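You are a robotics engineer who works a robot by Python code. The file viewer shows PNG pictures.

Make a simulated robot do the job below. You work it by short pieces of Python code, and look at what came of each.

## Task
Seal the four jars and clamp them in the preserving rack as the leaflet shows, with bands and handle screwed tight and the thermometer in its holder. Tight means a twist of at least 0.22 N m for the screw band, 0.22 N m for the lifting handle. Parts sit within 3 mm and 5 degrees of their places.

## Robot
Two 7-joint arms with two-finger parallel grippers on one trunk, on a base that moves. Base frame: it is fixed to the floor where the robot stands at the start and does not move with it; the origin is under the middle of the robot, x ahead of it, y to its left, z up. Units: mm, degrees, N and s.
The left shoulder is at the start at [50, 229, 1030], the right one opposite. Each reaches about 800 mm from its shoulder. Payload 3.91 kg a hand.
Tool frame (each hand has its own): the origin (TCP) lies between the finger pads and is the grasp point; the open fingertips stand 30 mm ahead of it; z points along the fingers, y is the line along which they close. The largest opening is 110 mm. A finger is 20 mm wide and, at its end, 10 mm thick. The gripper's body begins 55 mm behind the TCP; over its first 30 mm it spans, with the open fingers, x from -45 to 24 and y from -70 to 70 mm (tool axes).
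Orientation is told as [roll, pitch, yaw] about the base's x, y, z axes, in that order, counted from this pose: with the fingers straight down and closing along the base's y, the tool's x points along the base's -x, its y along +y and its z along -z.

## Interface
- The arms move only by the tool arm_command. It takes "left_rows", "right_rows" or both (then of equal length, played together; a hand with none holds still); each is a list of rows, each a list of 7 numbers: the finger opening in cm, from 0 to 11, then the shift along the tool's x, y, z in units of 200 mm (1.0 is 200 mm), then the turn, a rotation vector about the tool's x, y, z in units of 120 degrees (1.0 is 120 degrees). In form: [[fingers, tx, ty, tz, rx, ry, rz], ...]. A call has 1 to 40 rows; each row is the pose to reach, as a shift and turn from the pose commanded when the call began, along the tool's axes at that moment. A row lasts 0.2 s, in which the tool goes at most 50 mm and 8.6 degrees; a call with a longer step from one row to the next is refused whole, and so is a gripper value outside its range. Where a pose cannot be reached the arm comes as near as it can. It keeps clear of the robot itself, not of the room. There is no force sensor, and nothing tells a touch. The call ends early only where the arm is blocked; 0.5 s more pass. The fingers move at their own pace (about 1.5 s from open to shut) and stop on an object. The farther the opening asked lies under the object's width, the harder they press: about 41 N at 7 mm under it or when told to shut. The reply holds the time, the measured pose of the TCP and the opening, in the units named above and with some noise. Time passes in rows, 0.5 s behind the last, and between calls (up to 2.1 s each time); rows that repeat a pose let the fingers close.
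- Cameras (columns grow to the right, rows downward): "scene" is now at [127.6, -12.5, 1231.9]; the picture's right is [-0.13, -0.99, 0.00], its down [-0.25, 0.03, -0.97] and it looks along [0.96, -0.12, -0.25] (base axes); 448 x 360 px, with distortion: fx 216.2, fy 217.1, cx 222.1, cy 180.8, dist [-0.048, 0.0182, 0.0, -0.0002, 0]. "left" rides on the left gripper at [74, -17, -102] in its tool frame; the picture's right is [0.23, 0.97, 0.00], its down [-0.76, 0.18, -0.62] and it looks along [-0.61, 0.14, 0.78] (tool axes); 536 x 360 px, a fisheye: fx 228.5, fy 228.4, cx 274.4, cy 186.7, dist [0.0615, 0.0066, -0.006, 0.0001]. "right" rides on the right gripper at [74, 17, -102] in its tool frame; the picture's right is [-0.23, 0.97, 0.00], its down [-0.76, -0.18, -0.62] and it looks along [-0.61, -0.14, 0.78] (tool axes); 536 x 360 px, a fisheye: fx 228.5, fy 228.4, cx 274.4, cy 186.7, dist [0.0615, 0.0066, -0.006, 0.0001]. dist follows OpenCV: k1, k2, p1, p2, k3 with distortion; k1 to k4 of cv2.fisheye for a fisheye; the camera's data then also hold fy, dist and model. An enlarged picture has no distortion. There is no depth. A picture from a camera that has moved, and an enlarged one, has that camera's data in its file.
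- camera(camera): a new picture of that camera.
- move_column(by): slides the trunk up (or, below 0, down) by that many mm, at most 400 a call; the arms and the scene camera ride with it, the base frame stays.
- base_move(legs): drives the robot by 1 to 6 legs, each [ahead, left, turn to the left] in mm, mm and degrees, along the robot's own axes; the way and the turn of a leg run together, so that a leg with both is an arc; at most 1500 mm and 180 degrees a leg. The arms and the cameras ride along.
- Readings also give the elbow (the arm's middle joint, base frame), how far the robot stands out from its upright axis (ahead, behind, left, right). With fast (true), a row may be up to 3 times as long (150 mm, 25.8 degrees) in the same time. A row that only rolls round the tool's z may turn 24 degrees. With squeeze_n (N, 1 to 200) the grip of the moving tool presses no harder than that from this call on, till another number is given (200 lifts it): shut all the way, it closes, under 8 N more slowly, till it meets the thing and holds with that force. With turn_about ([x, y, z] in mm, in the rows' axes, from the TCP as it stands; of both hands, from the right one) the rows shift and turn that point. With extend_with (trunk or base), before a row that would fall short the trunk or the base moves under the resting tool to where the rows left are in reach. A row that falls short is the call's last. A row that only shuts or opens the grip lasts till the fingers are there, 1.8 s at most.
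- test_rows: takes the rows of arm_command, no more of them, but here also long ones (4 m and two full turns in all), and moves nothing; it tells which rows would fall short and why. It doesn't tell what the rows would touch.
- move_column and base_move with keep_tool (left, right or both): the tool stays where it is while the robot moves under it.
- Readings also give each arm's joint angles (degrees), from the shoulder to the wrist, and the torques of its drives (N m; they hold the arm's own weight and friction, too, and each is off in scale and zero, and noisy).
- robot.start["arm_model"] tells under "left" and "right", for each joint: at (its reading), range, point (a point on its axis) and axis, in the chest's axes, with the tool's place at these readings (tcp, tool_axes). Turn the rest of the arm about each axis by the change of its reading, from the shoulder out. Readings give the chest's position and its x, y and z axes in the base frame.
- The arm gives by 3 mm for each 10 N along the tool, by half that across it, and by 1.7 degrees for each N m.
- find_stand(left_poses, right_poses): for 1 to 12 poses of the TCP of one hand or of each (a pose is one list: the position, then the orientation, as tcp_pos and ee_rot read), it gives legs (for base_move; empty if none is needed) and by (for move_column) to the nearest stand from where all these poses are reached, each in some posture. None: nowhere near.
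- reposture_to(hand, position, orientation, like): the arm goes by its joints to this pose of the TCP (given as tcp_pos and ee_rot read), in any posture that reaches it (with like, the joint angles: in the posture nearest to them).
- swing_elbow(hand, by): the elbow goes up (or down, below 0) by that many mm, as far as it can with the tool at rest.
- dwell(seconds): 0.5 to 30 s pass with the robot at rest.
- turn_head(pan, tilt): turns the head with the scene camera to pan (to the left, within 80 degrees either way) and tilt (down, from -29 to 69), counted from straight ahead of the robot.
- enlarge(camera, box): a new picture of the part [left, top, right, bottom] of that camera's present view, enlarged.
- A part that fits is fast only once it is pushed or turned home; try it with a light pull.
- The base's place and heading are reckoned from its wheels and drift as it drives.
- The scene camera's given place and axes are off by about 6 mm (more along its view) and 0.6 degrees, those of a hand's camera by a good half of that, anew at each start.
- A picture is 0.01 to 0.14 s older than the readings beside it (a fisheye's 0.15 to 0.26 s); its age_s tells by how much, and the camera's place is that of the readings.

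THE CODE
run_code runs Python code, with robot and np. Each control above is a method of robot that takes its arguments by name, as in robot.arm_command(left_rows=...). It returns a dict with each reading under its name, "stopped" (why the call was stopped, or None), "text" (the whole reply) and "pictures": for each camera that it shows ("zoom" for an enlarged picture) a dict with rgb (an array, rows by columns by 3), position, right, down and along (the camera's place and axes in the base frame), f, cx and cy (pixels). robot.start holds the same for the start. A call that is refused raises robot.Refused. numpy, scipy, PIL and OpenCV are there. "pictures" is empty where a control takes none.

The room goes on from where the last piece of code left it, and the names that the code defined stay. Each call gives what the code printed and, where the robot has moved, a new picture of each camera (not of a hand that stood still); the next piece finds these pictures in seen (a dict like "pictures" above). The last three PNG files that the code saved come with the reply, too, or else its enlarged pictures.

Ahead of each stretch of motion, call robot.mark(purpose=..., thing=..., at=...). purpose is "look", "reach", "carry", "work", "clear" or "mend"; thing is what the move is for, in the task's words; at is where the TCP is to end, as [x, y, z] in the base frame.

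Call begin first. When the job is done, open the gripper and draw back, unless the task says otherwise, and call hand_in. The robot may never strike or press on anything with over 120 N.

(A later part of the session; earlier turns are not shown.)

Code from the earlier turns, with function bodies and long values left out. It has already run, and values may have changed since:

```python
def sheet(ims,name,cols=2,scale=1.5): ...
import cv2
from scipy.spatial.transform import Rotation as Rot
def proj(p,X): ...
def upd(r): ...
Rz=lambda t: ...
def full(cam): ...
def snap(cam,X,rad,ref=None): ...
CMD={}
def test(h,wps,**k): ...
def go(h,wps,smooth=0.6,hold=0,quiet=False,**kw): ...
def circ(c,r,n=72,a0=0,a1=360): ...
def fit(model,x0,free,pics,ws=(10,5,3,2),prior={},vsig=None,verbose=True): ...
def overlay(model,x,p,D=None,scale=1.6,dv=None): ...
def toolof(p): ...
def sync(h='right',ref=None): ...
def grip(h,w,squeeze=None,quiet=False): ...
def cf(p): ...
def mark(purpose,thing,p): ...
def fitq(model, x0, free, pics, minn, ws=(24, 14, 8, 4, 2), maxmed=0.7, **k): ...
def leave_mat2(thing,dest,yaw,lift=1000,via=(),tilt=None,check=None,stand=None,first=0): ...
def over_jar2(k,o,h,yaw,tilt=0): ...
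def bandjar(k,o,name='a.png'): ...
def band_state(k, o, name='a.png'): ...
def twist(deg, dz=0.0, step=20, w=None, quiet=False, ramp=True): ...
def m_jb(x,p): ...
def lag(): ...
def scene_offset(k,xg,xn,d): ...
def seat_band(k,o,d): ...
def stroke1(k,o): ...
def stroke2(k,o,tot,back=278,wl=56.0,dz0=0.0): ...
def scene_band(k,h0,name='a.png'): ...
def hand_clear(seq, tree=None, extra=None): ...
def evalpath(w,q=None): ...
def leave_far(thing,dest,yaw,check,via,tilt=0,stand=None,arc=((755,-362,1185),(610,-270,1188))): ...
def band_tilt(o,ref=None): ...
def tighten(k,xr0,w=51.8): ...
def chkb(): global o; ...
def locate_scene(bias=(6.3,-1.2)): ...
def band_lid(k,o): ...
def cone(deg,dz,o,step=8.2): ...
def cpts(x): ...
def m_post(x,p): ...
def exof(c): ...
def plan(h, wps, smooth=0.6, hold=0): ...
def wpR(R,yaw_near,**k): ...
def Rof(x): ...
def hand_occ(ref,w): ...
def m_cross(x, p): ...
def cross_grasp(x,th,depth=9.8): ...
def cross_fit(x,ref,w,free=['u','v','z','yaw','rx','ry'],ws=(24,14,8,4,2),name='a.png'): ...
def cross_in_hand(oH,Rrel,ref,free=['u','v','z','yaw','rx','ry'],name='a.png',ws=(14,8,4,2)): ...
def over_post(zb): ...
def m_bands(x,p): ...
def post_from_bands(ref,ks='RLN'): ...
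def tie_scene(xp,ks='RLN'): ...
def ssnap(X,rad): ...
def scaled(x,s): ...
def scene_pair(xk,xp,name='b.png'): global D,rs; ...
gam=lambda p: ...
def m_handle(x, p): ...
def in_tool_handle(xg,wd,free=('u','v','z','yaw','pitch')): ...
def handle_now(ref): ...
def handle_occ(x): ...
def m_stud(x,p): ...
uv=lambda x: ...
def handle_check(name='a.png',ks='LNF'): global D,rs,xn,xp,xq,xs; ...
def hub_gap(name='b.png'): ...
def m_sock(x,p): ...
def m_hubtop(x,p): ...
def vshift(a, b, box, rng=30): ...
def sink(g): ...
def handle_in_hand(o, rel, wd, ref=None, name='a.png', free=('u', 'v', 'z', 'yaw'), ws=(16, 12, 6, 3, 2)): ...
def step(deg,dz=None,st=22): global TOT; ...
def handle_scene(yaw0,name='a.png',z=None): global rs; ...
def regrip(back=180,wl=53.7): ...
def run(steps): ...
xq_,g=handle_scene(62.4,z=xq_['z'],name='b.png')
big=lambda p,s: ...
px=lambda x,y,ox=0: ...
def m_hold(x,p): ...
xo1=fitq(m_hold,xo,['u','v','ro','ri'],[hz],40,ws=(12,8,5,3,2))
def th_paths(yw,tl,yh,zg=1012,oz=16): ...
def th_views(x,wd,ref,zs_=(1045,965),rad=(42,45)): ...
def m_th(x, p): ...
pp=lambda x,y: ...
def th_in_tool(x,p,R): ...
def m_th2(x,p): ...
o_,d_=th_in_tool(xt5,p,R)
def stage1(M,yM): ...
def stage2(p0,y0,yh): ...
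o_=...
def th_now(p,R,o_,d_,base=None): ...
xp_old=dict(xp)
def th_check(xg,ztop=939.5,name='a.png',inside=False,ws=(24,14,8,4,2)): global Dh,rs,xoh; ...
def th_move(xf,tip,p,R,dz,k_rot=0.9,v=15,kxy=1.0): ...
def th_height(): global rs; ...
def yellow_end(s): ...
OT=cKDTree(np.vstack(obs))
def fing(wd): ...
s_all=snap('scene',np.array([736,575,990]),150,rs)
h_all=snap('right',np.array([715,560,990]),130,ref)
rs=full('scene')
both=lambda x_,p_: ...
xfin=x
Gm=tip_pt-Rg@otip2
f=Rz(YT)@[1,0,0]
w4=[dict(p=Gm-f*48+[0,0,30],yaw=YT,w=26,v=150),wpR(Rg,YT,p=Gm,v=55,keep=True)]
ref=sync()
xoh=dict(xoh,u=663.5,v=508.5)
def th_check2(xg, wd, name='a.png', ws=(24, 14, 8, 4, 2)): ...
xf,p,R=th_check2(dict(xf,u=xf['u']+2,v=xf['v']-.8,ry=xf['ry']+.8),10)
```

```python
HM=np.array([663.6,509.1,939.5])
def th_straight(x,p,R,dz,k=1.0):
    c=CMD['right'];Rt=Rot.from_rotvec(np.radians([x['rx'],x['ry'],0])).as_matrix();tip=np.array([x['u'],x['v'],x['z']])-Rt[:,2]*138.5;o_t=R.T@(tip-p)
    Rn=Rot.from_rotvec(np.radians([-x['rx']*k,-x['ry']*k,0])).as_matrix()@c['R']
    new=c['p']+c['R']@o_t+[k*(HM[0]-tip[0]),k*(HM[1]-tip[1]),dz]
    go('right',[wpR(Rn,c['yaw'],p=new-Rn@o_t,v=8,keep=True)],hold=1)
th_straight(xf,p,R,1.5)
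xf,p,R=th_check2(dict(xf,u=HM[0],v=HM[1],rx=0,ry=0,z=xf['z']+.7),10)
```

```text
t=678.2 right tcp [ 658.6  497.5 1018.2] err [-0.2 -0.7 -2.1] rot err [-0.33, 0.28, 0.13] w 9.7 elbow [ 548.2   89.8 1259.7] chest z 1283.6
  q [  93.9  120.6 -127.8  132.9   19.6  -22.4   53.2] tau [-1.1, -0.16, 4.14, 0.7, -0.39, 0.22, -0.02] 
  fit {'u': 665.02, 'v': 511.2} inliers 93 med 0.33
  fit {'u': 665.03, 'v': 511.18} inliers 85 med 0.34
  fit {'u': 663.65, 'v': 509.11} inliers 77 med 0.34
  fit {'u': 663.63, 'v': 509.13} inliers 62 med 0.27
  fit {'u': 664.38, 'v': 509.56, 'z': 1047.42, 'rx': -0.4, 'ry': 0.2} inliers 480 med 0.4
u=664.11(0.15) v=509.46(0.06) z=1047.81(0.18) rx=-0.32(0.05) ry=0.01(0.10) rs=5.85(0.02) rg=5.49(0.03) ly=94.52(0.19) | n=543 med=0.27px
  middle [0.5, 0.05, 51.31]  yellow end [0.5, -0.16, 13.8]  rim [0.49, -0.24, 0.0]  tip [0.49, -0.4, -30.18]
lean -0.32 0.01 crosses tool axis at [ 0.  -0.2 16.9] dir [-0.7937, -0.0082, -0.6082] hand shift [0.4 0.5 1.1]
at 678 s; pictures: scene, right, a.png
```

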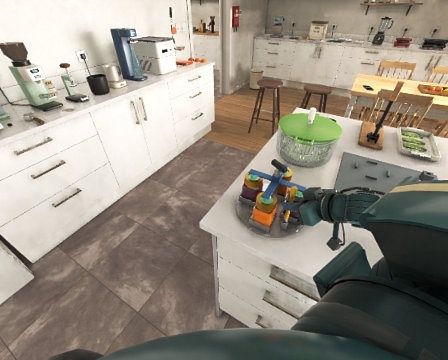

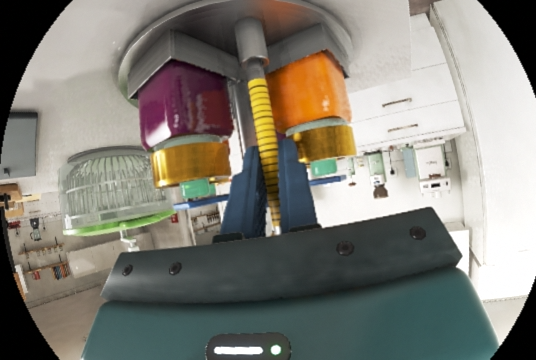

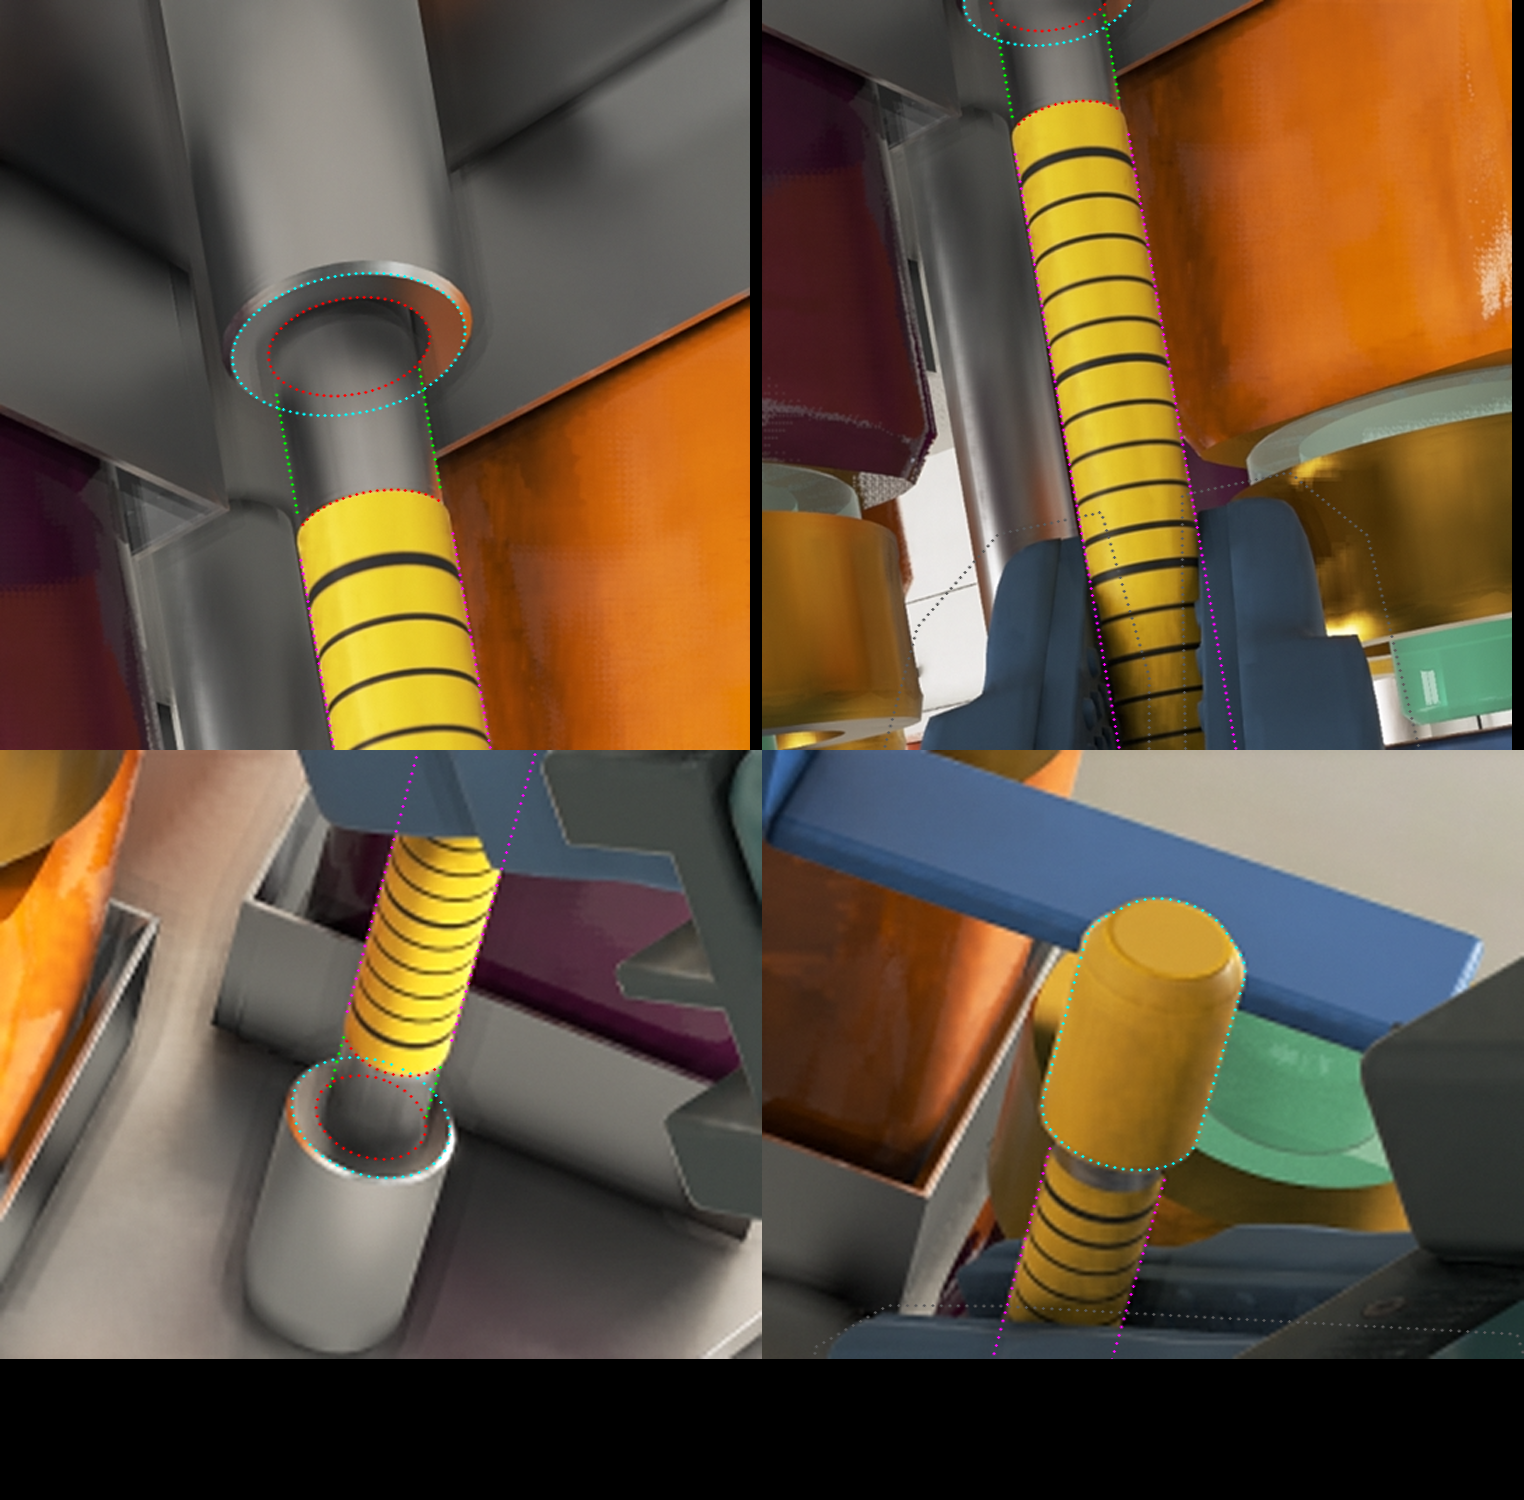

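```python
mark('clear','thermometer',CMD['right']['p']-f*45+[70,-80,110])
grip('right',13.0)
xf,p,R=th_check2(dict(xf,z=xf['z']-.7),13)
```

```text
t=678.7 right tcp [ 658.7  497.4 1017.9] err [-0.2 -0.8 -2.4] rot err [-0.06, -0.1, 0.21] w 12.6 elbow [ 547.9   92.7 1257.1] chest z 1283.6
  q [  94.7  121.  -128.6  132.9   18.6  -22.4   53.4] tau [-0.66, -0.15, 4.14, 1.86, -0.28, 0.46, 0.18] 
  fit {'u': 663.75, 'v': 510.88} inliers 100 med 0.21
  fit {'u': 663.76, 'v': 510.87} inliers 92 med 0.2
  fit {'u': 663.71, 'v': 509.12} inliers 60 med 0.37
  fit {'u': 663.69, 'v': 509.15} inliers 55 med 0.26
  fit {'u': 666.77, 'v': 513.06, 'z': 1046.32, 'rx': -1.79, 'ry': 1.13} inliers 436 med 0.36
u=666.64(0.15) v=512.98(0.06) z=1044.72(0.18) rx=-1.75(0.06) ry=1.04(0.10) rs=5.88(0.02) rg=5.51(0.03) ly=92.91(0.18) | n=556 med=0.27px
  middle [2.0, 2.13, 48.26]  yellow end [1.35, 1.04, 12.37]  rim [1.12, 0.66, 0.07]  tip [0.52, -0.36, -33.19]
lean -1.75 1.04 crosses tool axis at [ 0.  -0.8 20.3] dir [-0.8156, -0.0209, -0.5782] hand shift [-0.5  0.8  0.7]
at 679 s; pictures: scene, right, a.png
```

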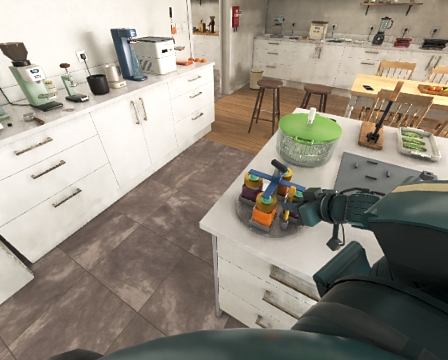

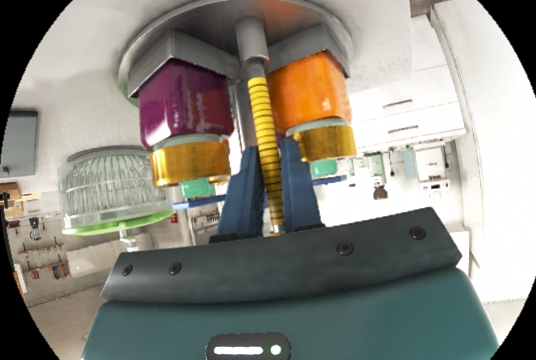

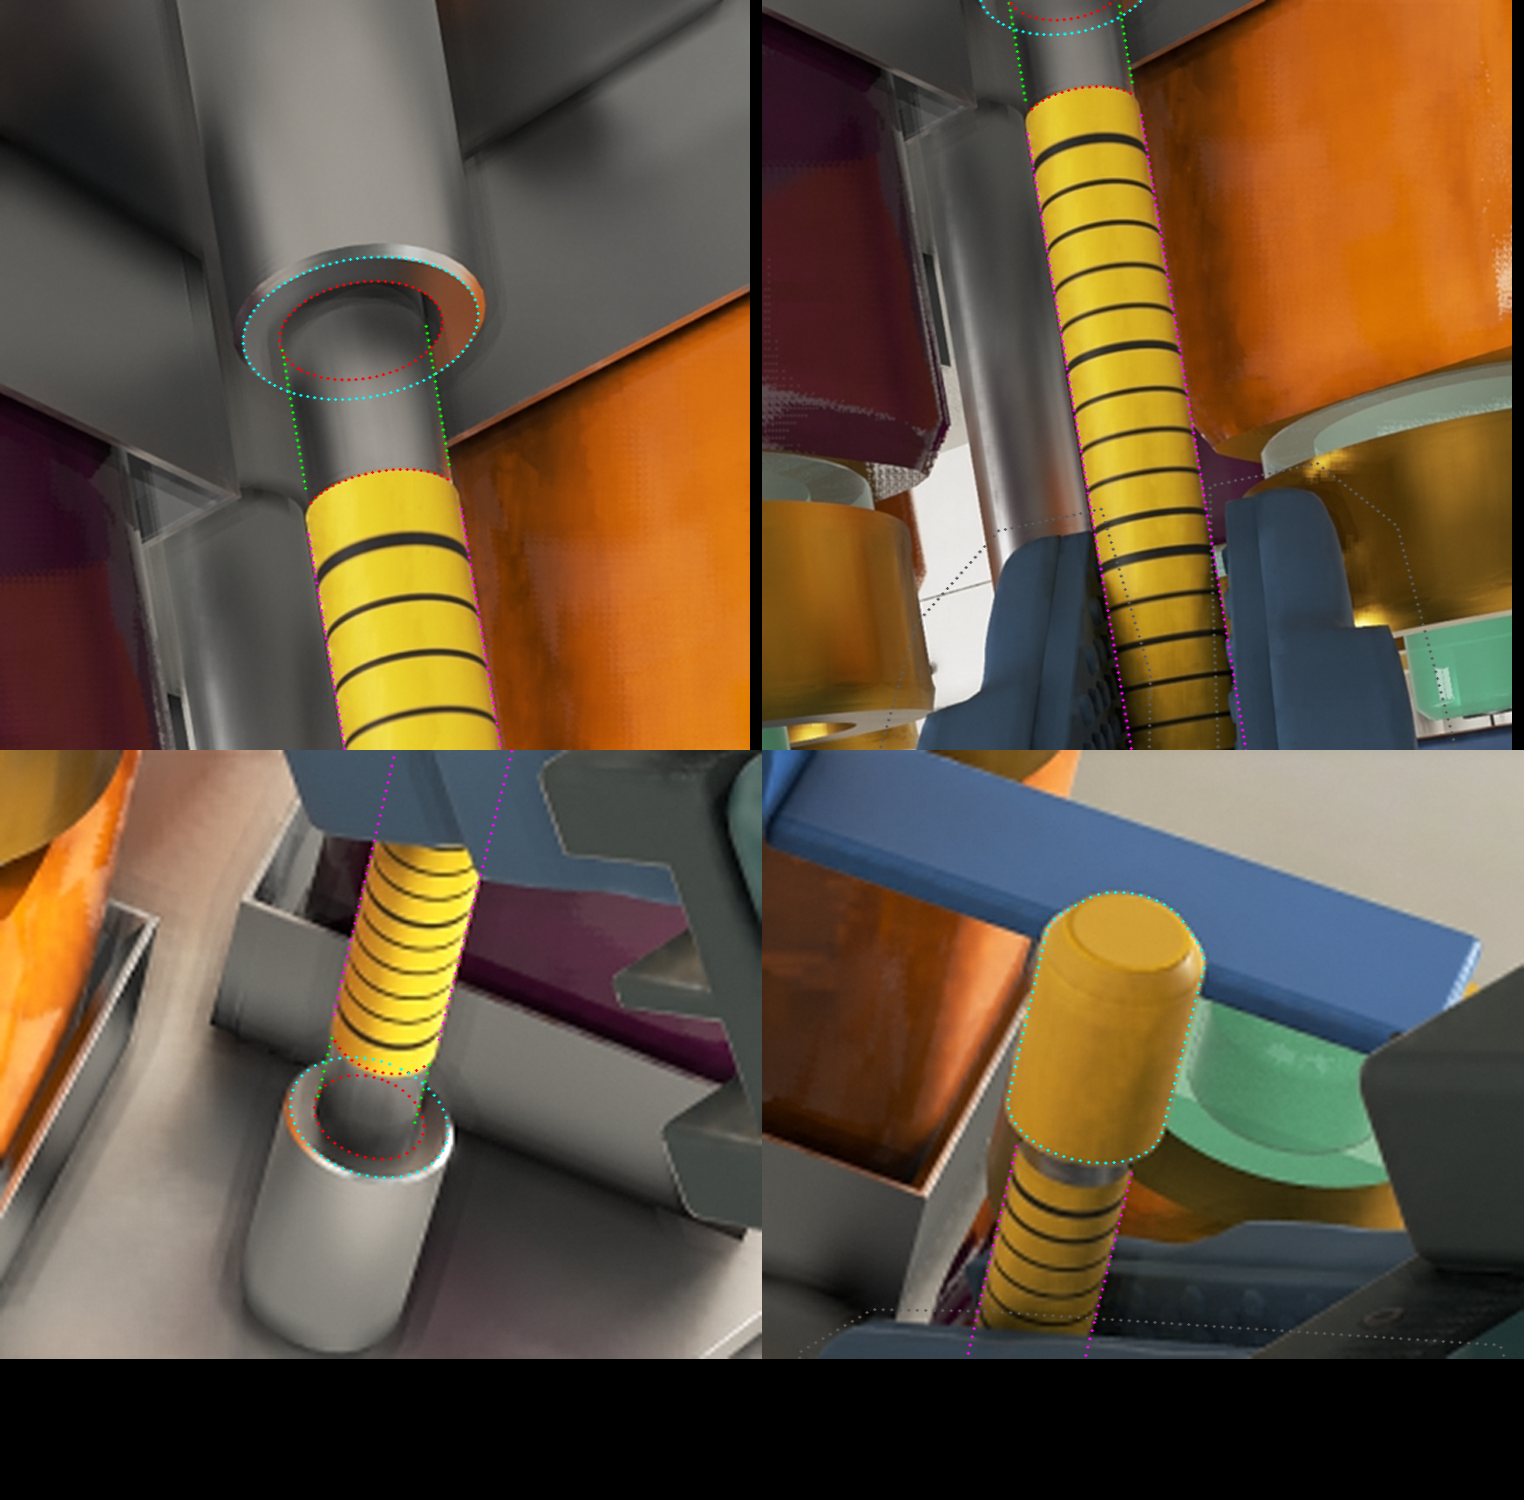

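```python
upd(robot.dwell(seconds=1.5))
xf,p,R=th_check2(xf,13)
```

```text
fit {'u': 663.77, 'v': 510.82} inliers 103 med 0.27
  fit {'u': 663.78, 'v': 510.81} inliers 94 med 0.24
  fit {'u': 663.73, 'v': 509.11} inliers 73 med 0.4
  fit {'u': 663.71, 'v': 509.14} inliers 63 med 0.27
  fit {'u': 664.87, 'v': 509.33, 'z': 1045.44, 'rx': -0.23, 'ry': 0.42} inliers 438 med 0.4
u=664.67(0.13) v=509.29(0.06) z=1046.81(0.15) rx=-0.22(0.05) ry=0.30(0.09) rs=5.82(0.02) rg=5.48(0.03) ly=94.30(0.15) | n=552 med=0.22px
  middle [0.78, -0.02, 50.32]  yellow end [0.59, -0.16, 13.01]  rim [0.52, -0.21, 0.0]  tip [0.36, -0.33, -31.18]
lean -0.22 0.3 crosses tool axis at [ 0.  -0.8 16.3] dir [-0.7982, -0.0202, -0.6021] hand shift [-0.4  0.7  0.7]
at 681 s; pictures: scene, a.png
```

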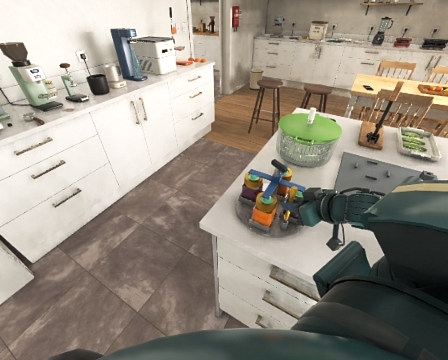

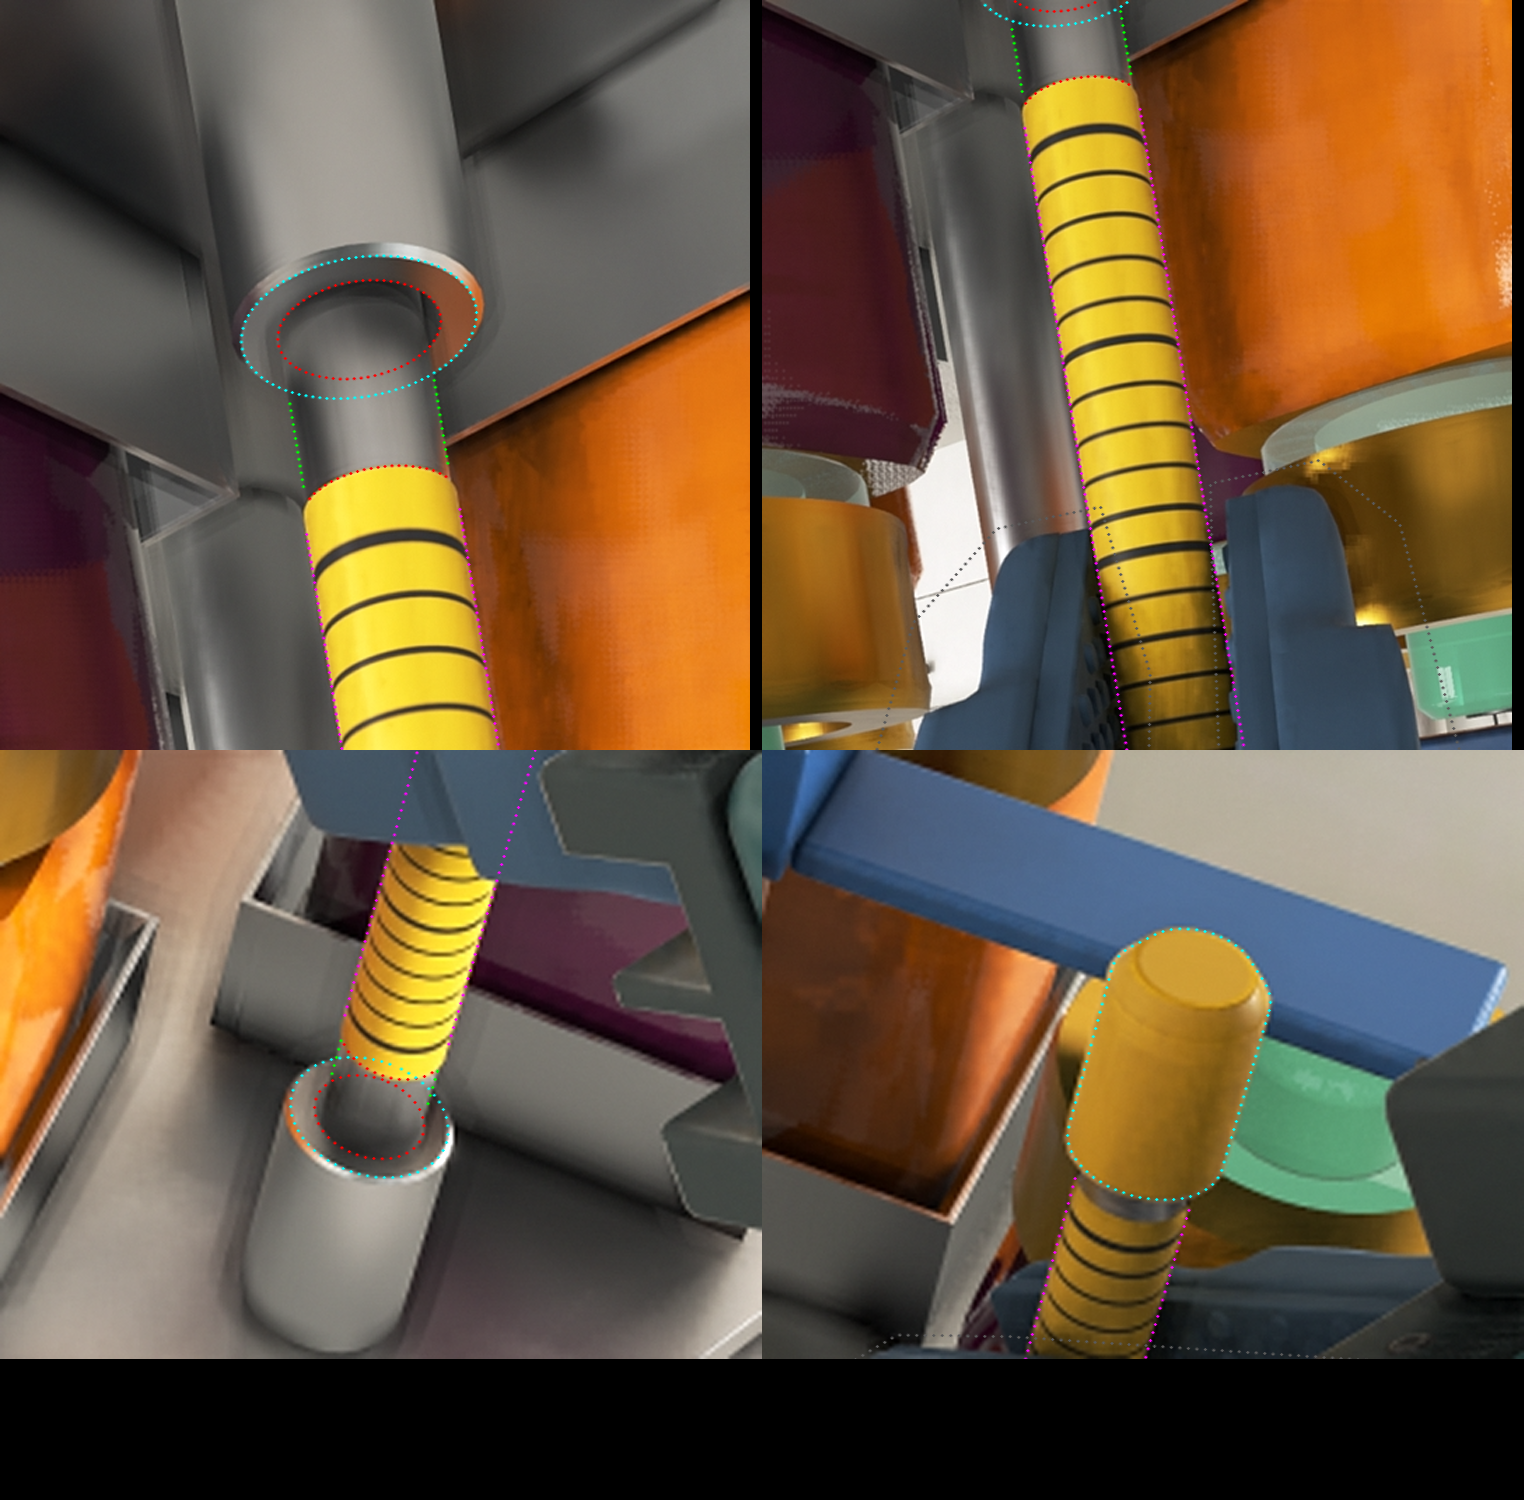

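```python
c=CMD['right'];f=Rz(c['yaw'])@[1,0,0]
w5=[dict(w=26,T=0.7,keep=True),dict(p=c['p']-f*45+[0,0,28],v=70,keep=True),dict(p=c['p']-f*45+[60,-75,95],yaw=c['yaw']-12,v=160,w=80)]
sq=plan('right',w5,smooth=0.4)
for s_ in sq:
    X=s_['p']+fing(s_['w'])@s_['R'].T;X2=X[X[:,2]<1078];th_d=np.hypot(X2[:,0]-664,X2[:,1]-509.2).min() if len(X2) else 99
    print(np.round(s_['p']-c['p']).tolist(),s_['w'],'rack',round(OT.query(X)[0].min(),1),'thermo',round(th_d,1))
    assert th_d>10 and OT.query(X)[0].min()>8
ev=evalpath(w5);tr=test('right',w5);print(ev,tr);assert 'every row' in tr[1] and ev['arm'][0]>40
mark('clear','thermometer',w5[-1]['p'])
go('right',w5,smooth=0.4,hold=1)
th_height.z=1047;A4=th_height()
rs=full('scene');ref=full('right')
s_all=snap('scene',np.array([736,575,990]),150,rs);h_all=snap('right',np.array([715,560,990]),130,ref)
sheet([cv2.resize(gam(z),None,fx=s_,fy=s_,interpolation=cv2.INTER_CUBIC) for z,s_ in((s_all,2.2),(h_all,1.7))],'a.png',2,1)
```

```text
[-0.0, 0.0, -0.0] 13.0 rack 13.8 thermo 6.5
Traceback (most recent call last):
  File "code265", line 7, in <module>
    assert th_d>10 and OT.query(X)[0].min()>8
           ^^^^^^^^^^^^^^^^^^^^^^^^^^^^^^^^^^
AssertionError
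at 681 s; pictures: none, as the robot has not moved
```

```python
sq=plan('right',w5,smooth=0.4)
for s_ in sq[1:]:
    X=s_['p']+fing(s_['w'])@s_['R'].T;X2=X[X[:,2]<1078];th_d=np.hypot(X2[:,0]-664,X2[:,1]-509.2).min() if len(X2) else 99
    print(np.round(s_['p']-c['p']).tolist(),s_['w'],'rack',round(OT.query(X)[0].min(),1),'thermo',round(th_d,1))
    assert th_d>10 and OT.query(X)[0].min()>8
ev=evalpath(w5);tr=test('right',w5);print(ev,tr);assert 'every row' in tr[1] and ev['arm'][0]>40
mark('clear','thermometer',w5[-1]['p'])
go('right',w5,smooth=0.4,hold=1)
th_height.z=1047;A4=th_height()
rs=full('scene');ref=full('right')
s_all=snap('scene',np.array([736,575,990]),150,rs);h_all=snap('right',np.array([715,560,990]),130,ref)
sheet([cv2.resize(gam(z),None,fx=s_,fy=s_,interpolation=cv2.INTER_CUBIC) for z,s_ in((s_all,2.2),(h_all,1.7))],'a.png',2,1)
```

```text
[-0.0, 0.0, -0.0] 26 rack 11.1 thermo 12.9
[-0.0, 0.0, -0.0] 26 rack 11.1 thermo 12.9
[-0.0, -1.0, 0.0] 26 rack 11.2 thermo 12.8
[-3.0, -6.0, 4.0] 26 rack 13.0 thermo 12.9
[-7.0, -16.0, 11.0] 26 rack 19.8 thermo 13.0
[-12.0, -27.0, 18.0] 26 rack 29.8 thermo 18.1
[-15.0, -39.0, 27.0] 26 rack 40.5 thermo 26.2
[-7.0, -55.0, 41.0] 80 rack 49.1 thermo 40.8
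[9.0, -75.0, 59.0] 80 rack 73.5 thermo 43.6
[25.0, -96.0, 77.0] 80 rack 88.7 thermo 65.8
[37.0, -111.0, 90.0] 80 rack 97.6 thermo 99
[41.0, -116.0, 95.0] 80 rack 101.4 thermo 99
{'rows': 14, 'arm': [80, 318], 'hand': 75, 'err': 0.0, 'j4': 139, 'j7': 49} (14, 'every row is in reach')
t=683.8 right tcp [ 697.9  381.1 1116.1] err [-1.9 -1.3  0.8] rot err [-0.14, 0.03, -0.18] w 80.4 elbow [ 455.7   70.5 1404.5] chest z 1283.6
  q [ 58.8 143.6 -96.1 135.9  39.1  -4.   53.5] tau [-3.42, 5.15, 3.79, -1.54, -0.07, 0.5, 0.12] 
  fit {'u': 663.66, 'v': 509.15} inliers 37 med 0.18
  fit {'z': 1047.54, 'v': 509.15} inliers 118 med 0.59
cap underside over rim 108.04 cap dv 0.0
at 684 s; pictures: scene, right, a.png
```

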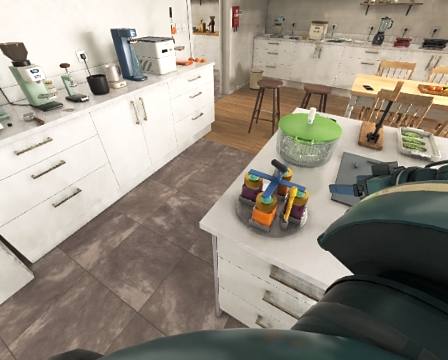

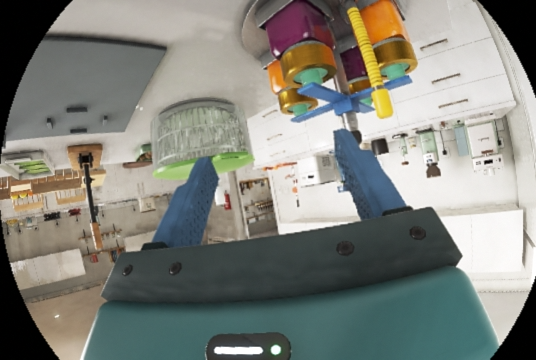

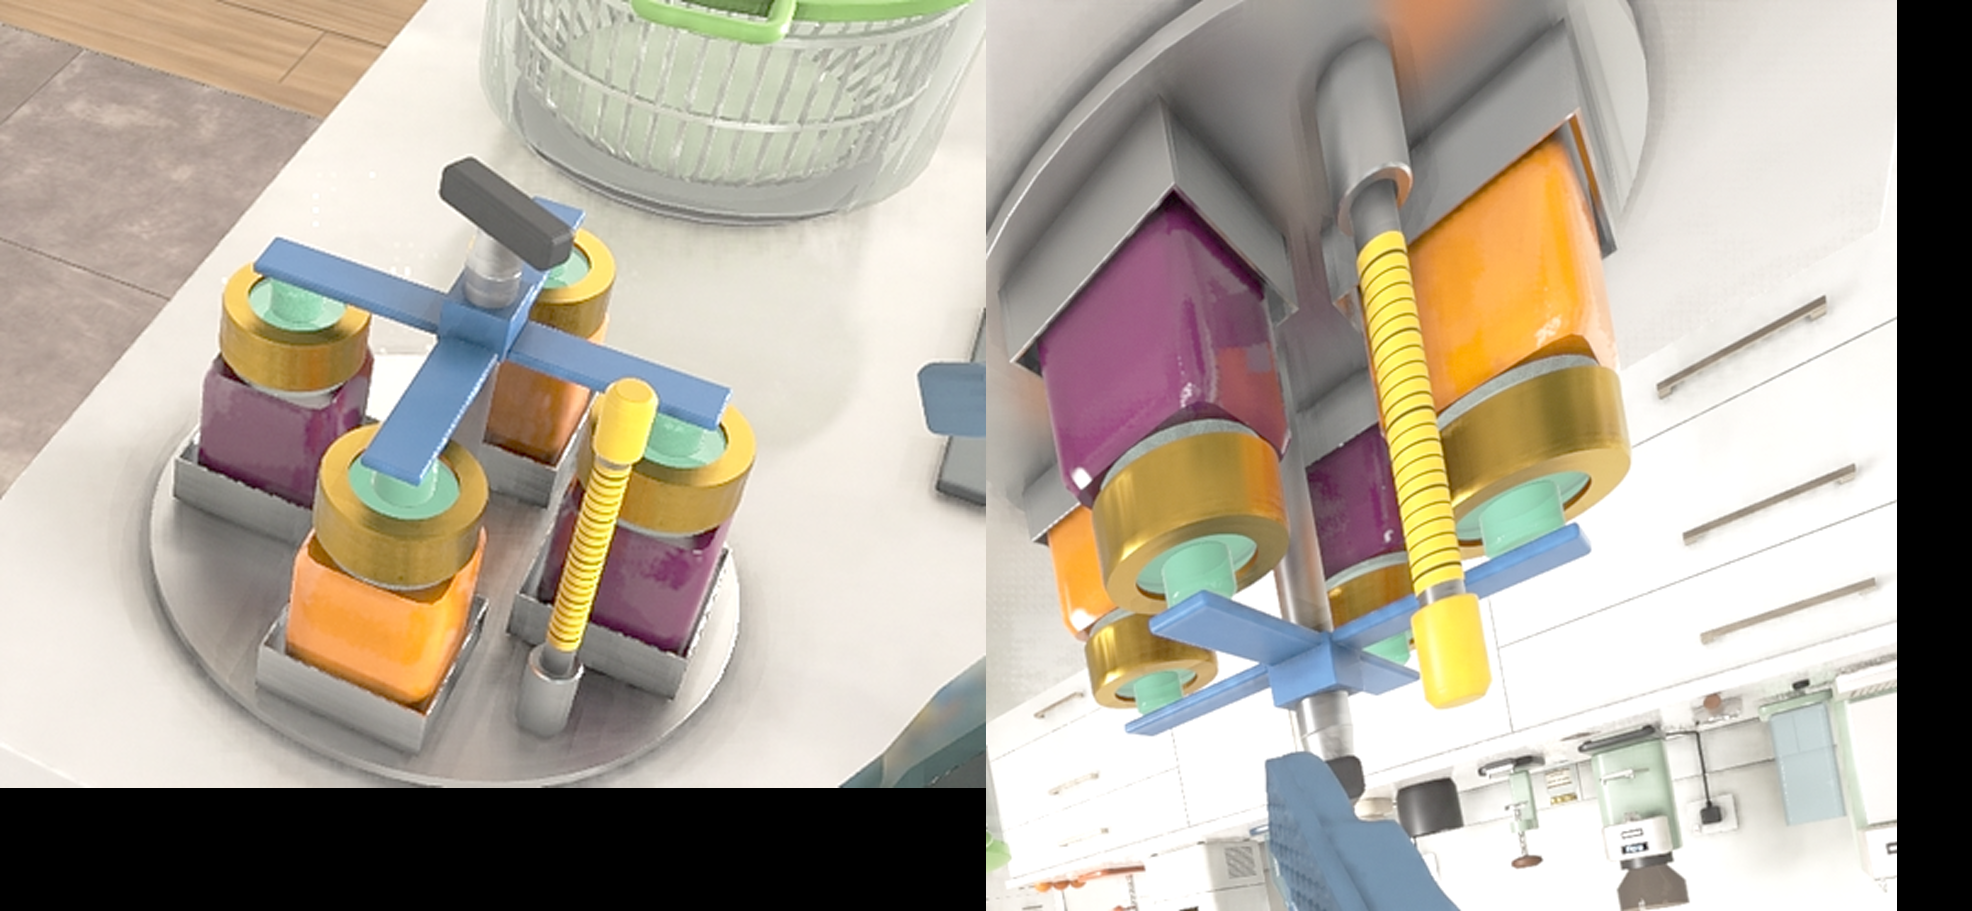

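```python
xf2,p,R=th_check2(dict(xf,rx=0,ry=0),80,name='b.png')
Dn2,rs=tie_scene(xp_old);D=Dn2;xp=xp_old
s=ssnap([xp['u'],xp['v'],1062],42);s['occs']=[]
xh_end=fitq(m_handle,dict(xq_,yaw=62.4),['u','v','yaw'],[s],25,ws=(14,10,6,3,2),maxmed=1.5)
rl=full('left');LP=np.array([[595,200,1165],[595,-245,1165],[595,200,905],[749,200,905.]]);print(proj(rl,LP),proj(full('right'),LP))
sheet([big(rl,1.8),big(rs,2)],'a.png',2,1)
```

```text
fit {'u': 665.39, 'v': 509.36} inliers 133 med 0.31
  fit {'u': 665.4, 'v': 509.36} inliers 127 med 0.25
  fit {'u': 663.64, 'v': 509.12} inliers 66 med 0.33
  fit {'u': 663.63, 'v': 509.13} inliers 57 med 0.24
  fit {'u': 664.11, 'v': 509.24, 'z': 1046.89, 'rx': -0.16, 'ry': 0.09} inliers 578 med 0.25
u=664.10(0.07) v=509.24(0.06) z=1047.19(0.14) rx=-0.16(0.05) ry=0.08(0.05) rs=5.82(0.01) rg=5.50(0.04) ly=94.61(0.15) | n=676 med=0.25px
  middle [0.42, -0.02, 50.69]  yellow end [0.37, -0.13, 13.09]  rim [0.35, -0.16, 0.0]  tip [0.31, -0.25, -30.81]
lean -0.16 0.08 crosses tool axis at [  0.  103.6 103. ] dir [-0.7951, -0.0015, -0.6065] hand shift [ 1.7 -0.2  0.3]
  fit {'u': 736.36, 'v': 575.33, 'z': -2.19, 'dyaw': -0.28} inliers 582 med 0.43
scene shift [ 7.7 -0.8 -2.5] dyaw -0.19
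  fit {'u': 727.27, 'v': 576.25, 'yaw': 62.03} inliers 195 med 0.2
[[  -9.9  -62.2]
 [   5.3 -158.1]
 [  64.7  -55.6]
 [  32.7  -27.1]] [[  72.9  429.8]
 [ -26.9  282. ]
 [  86.  -224.8]
 [   5.3  -59.6]]
at 684 s; pictures: b.png, a.png
```

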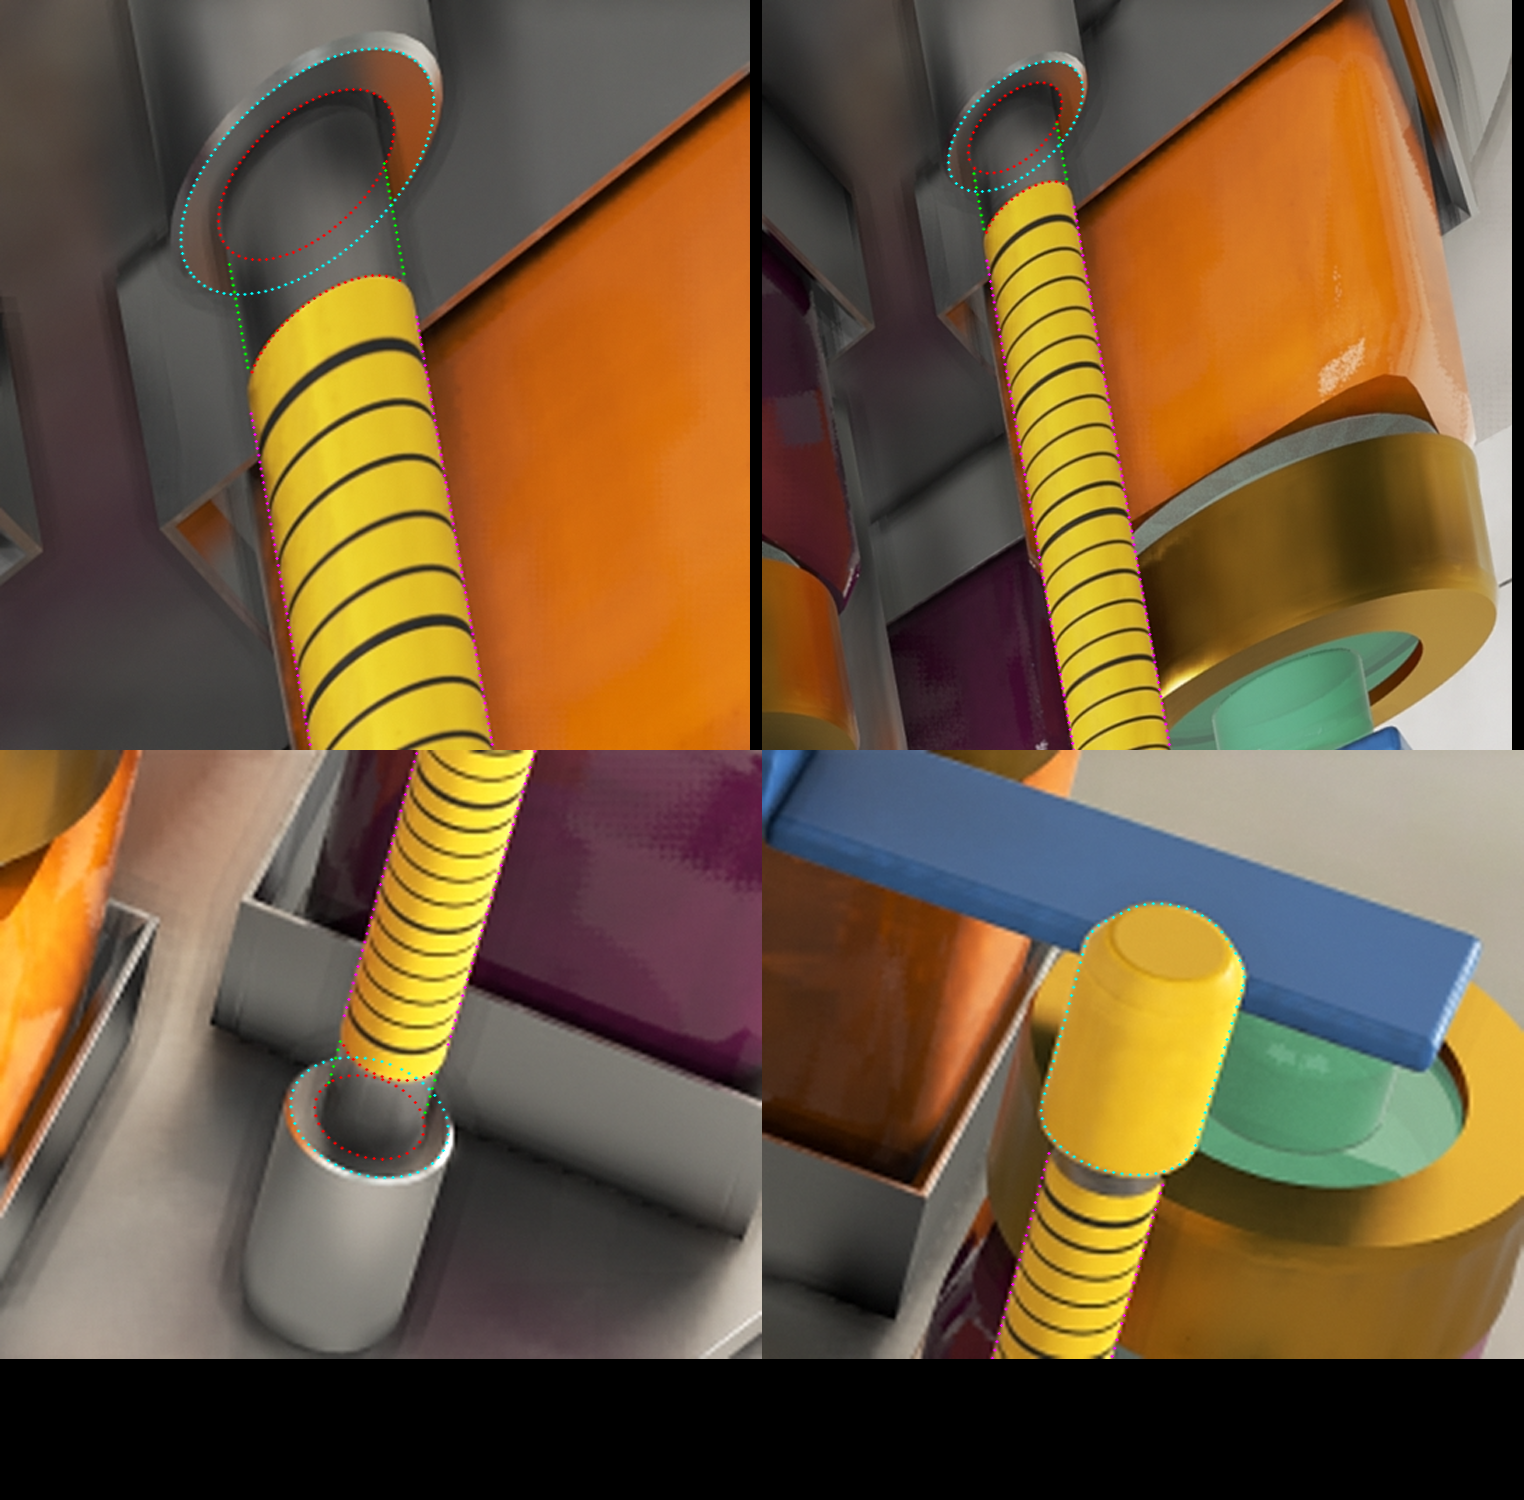

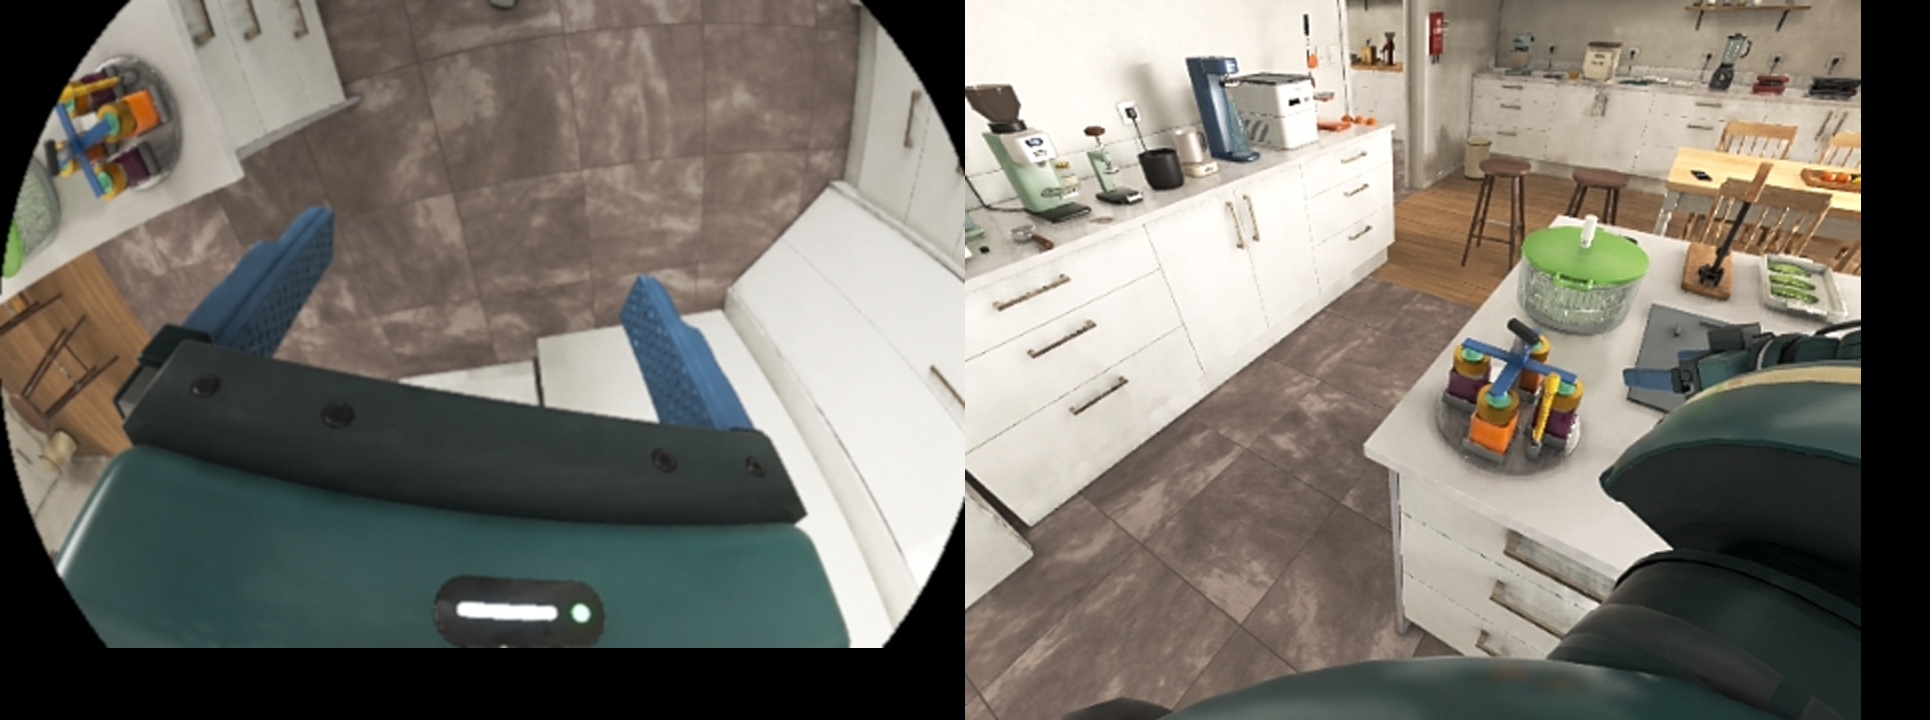

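Request:
hand_in()

```text
Handed in.
```

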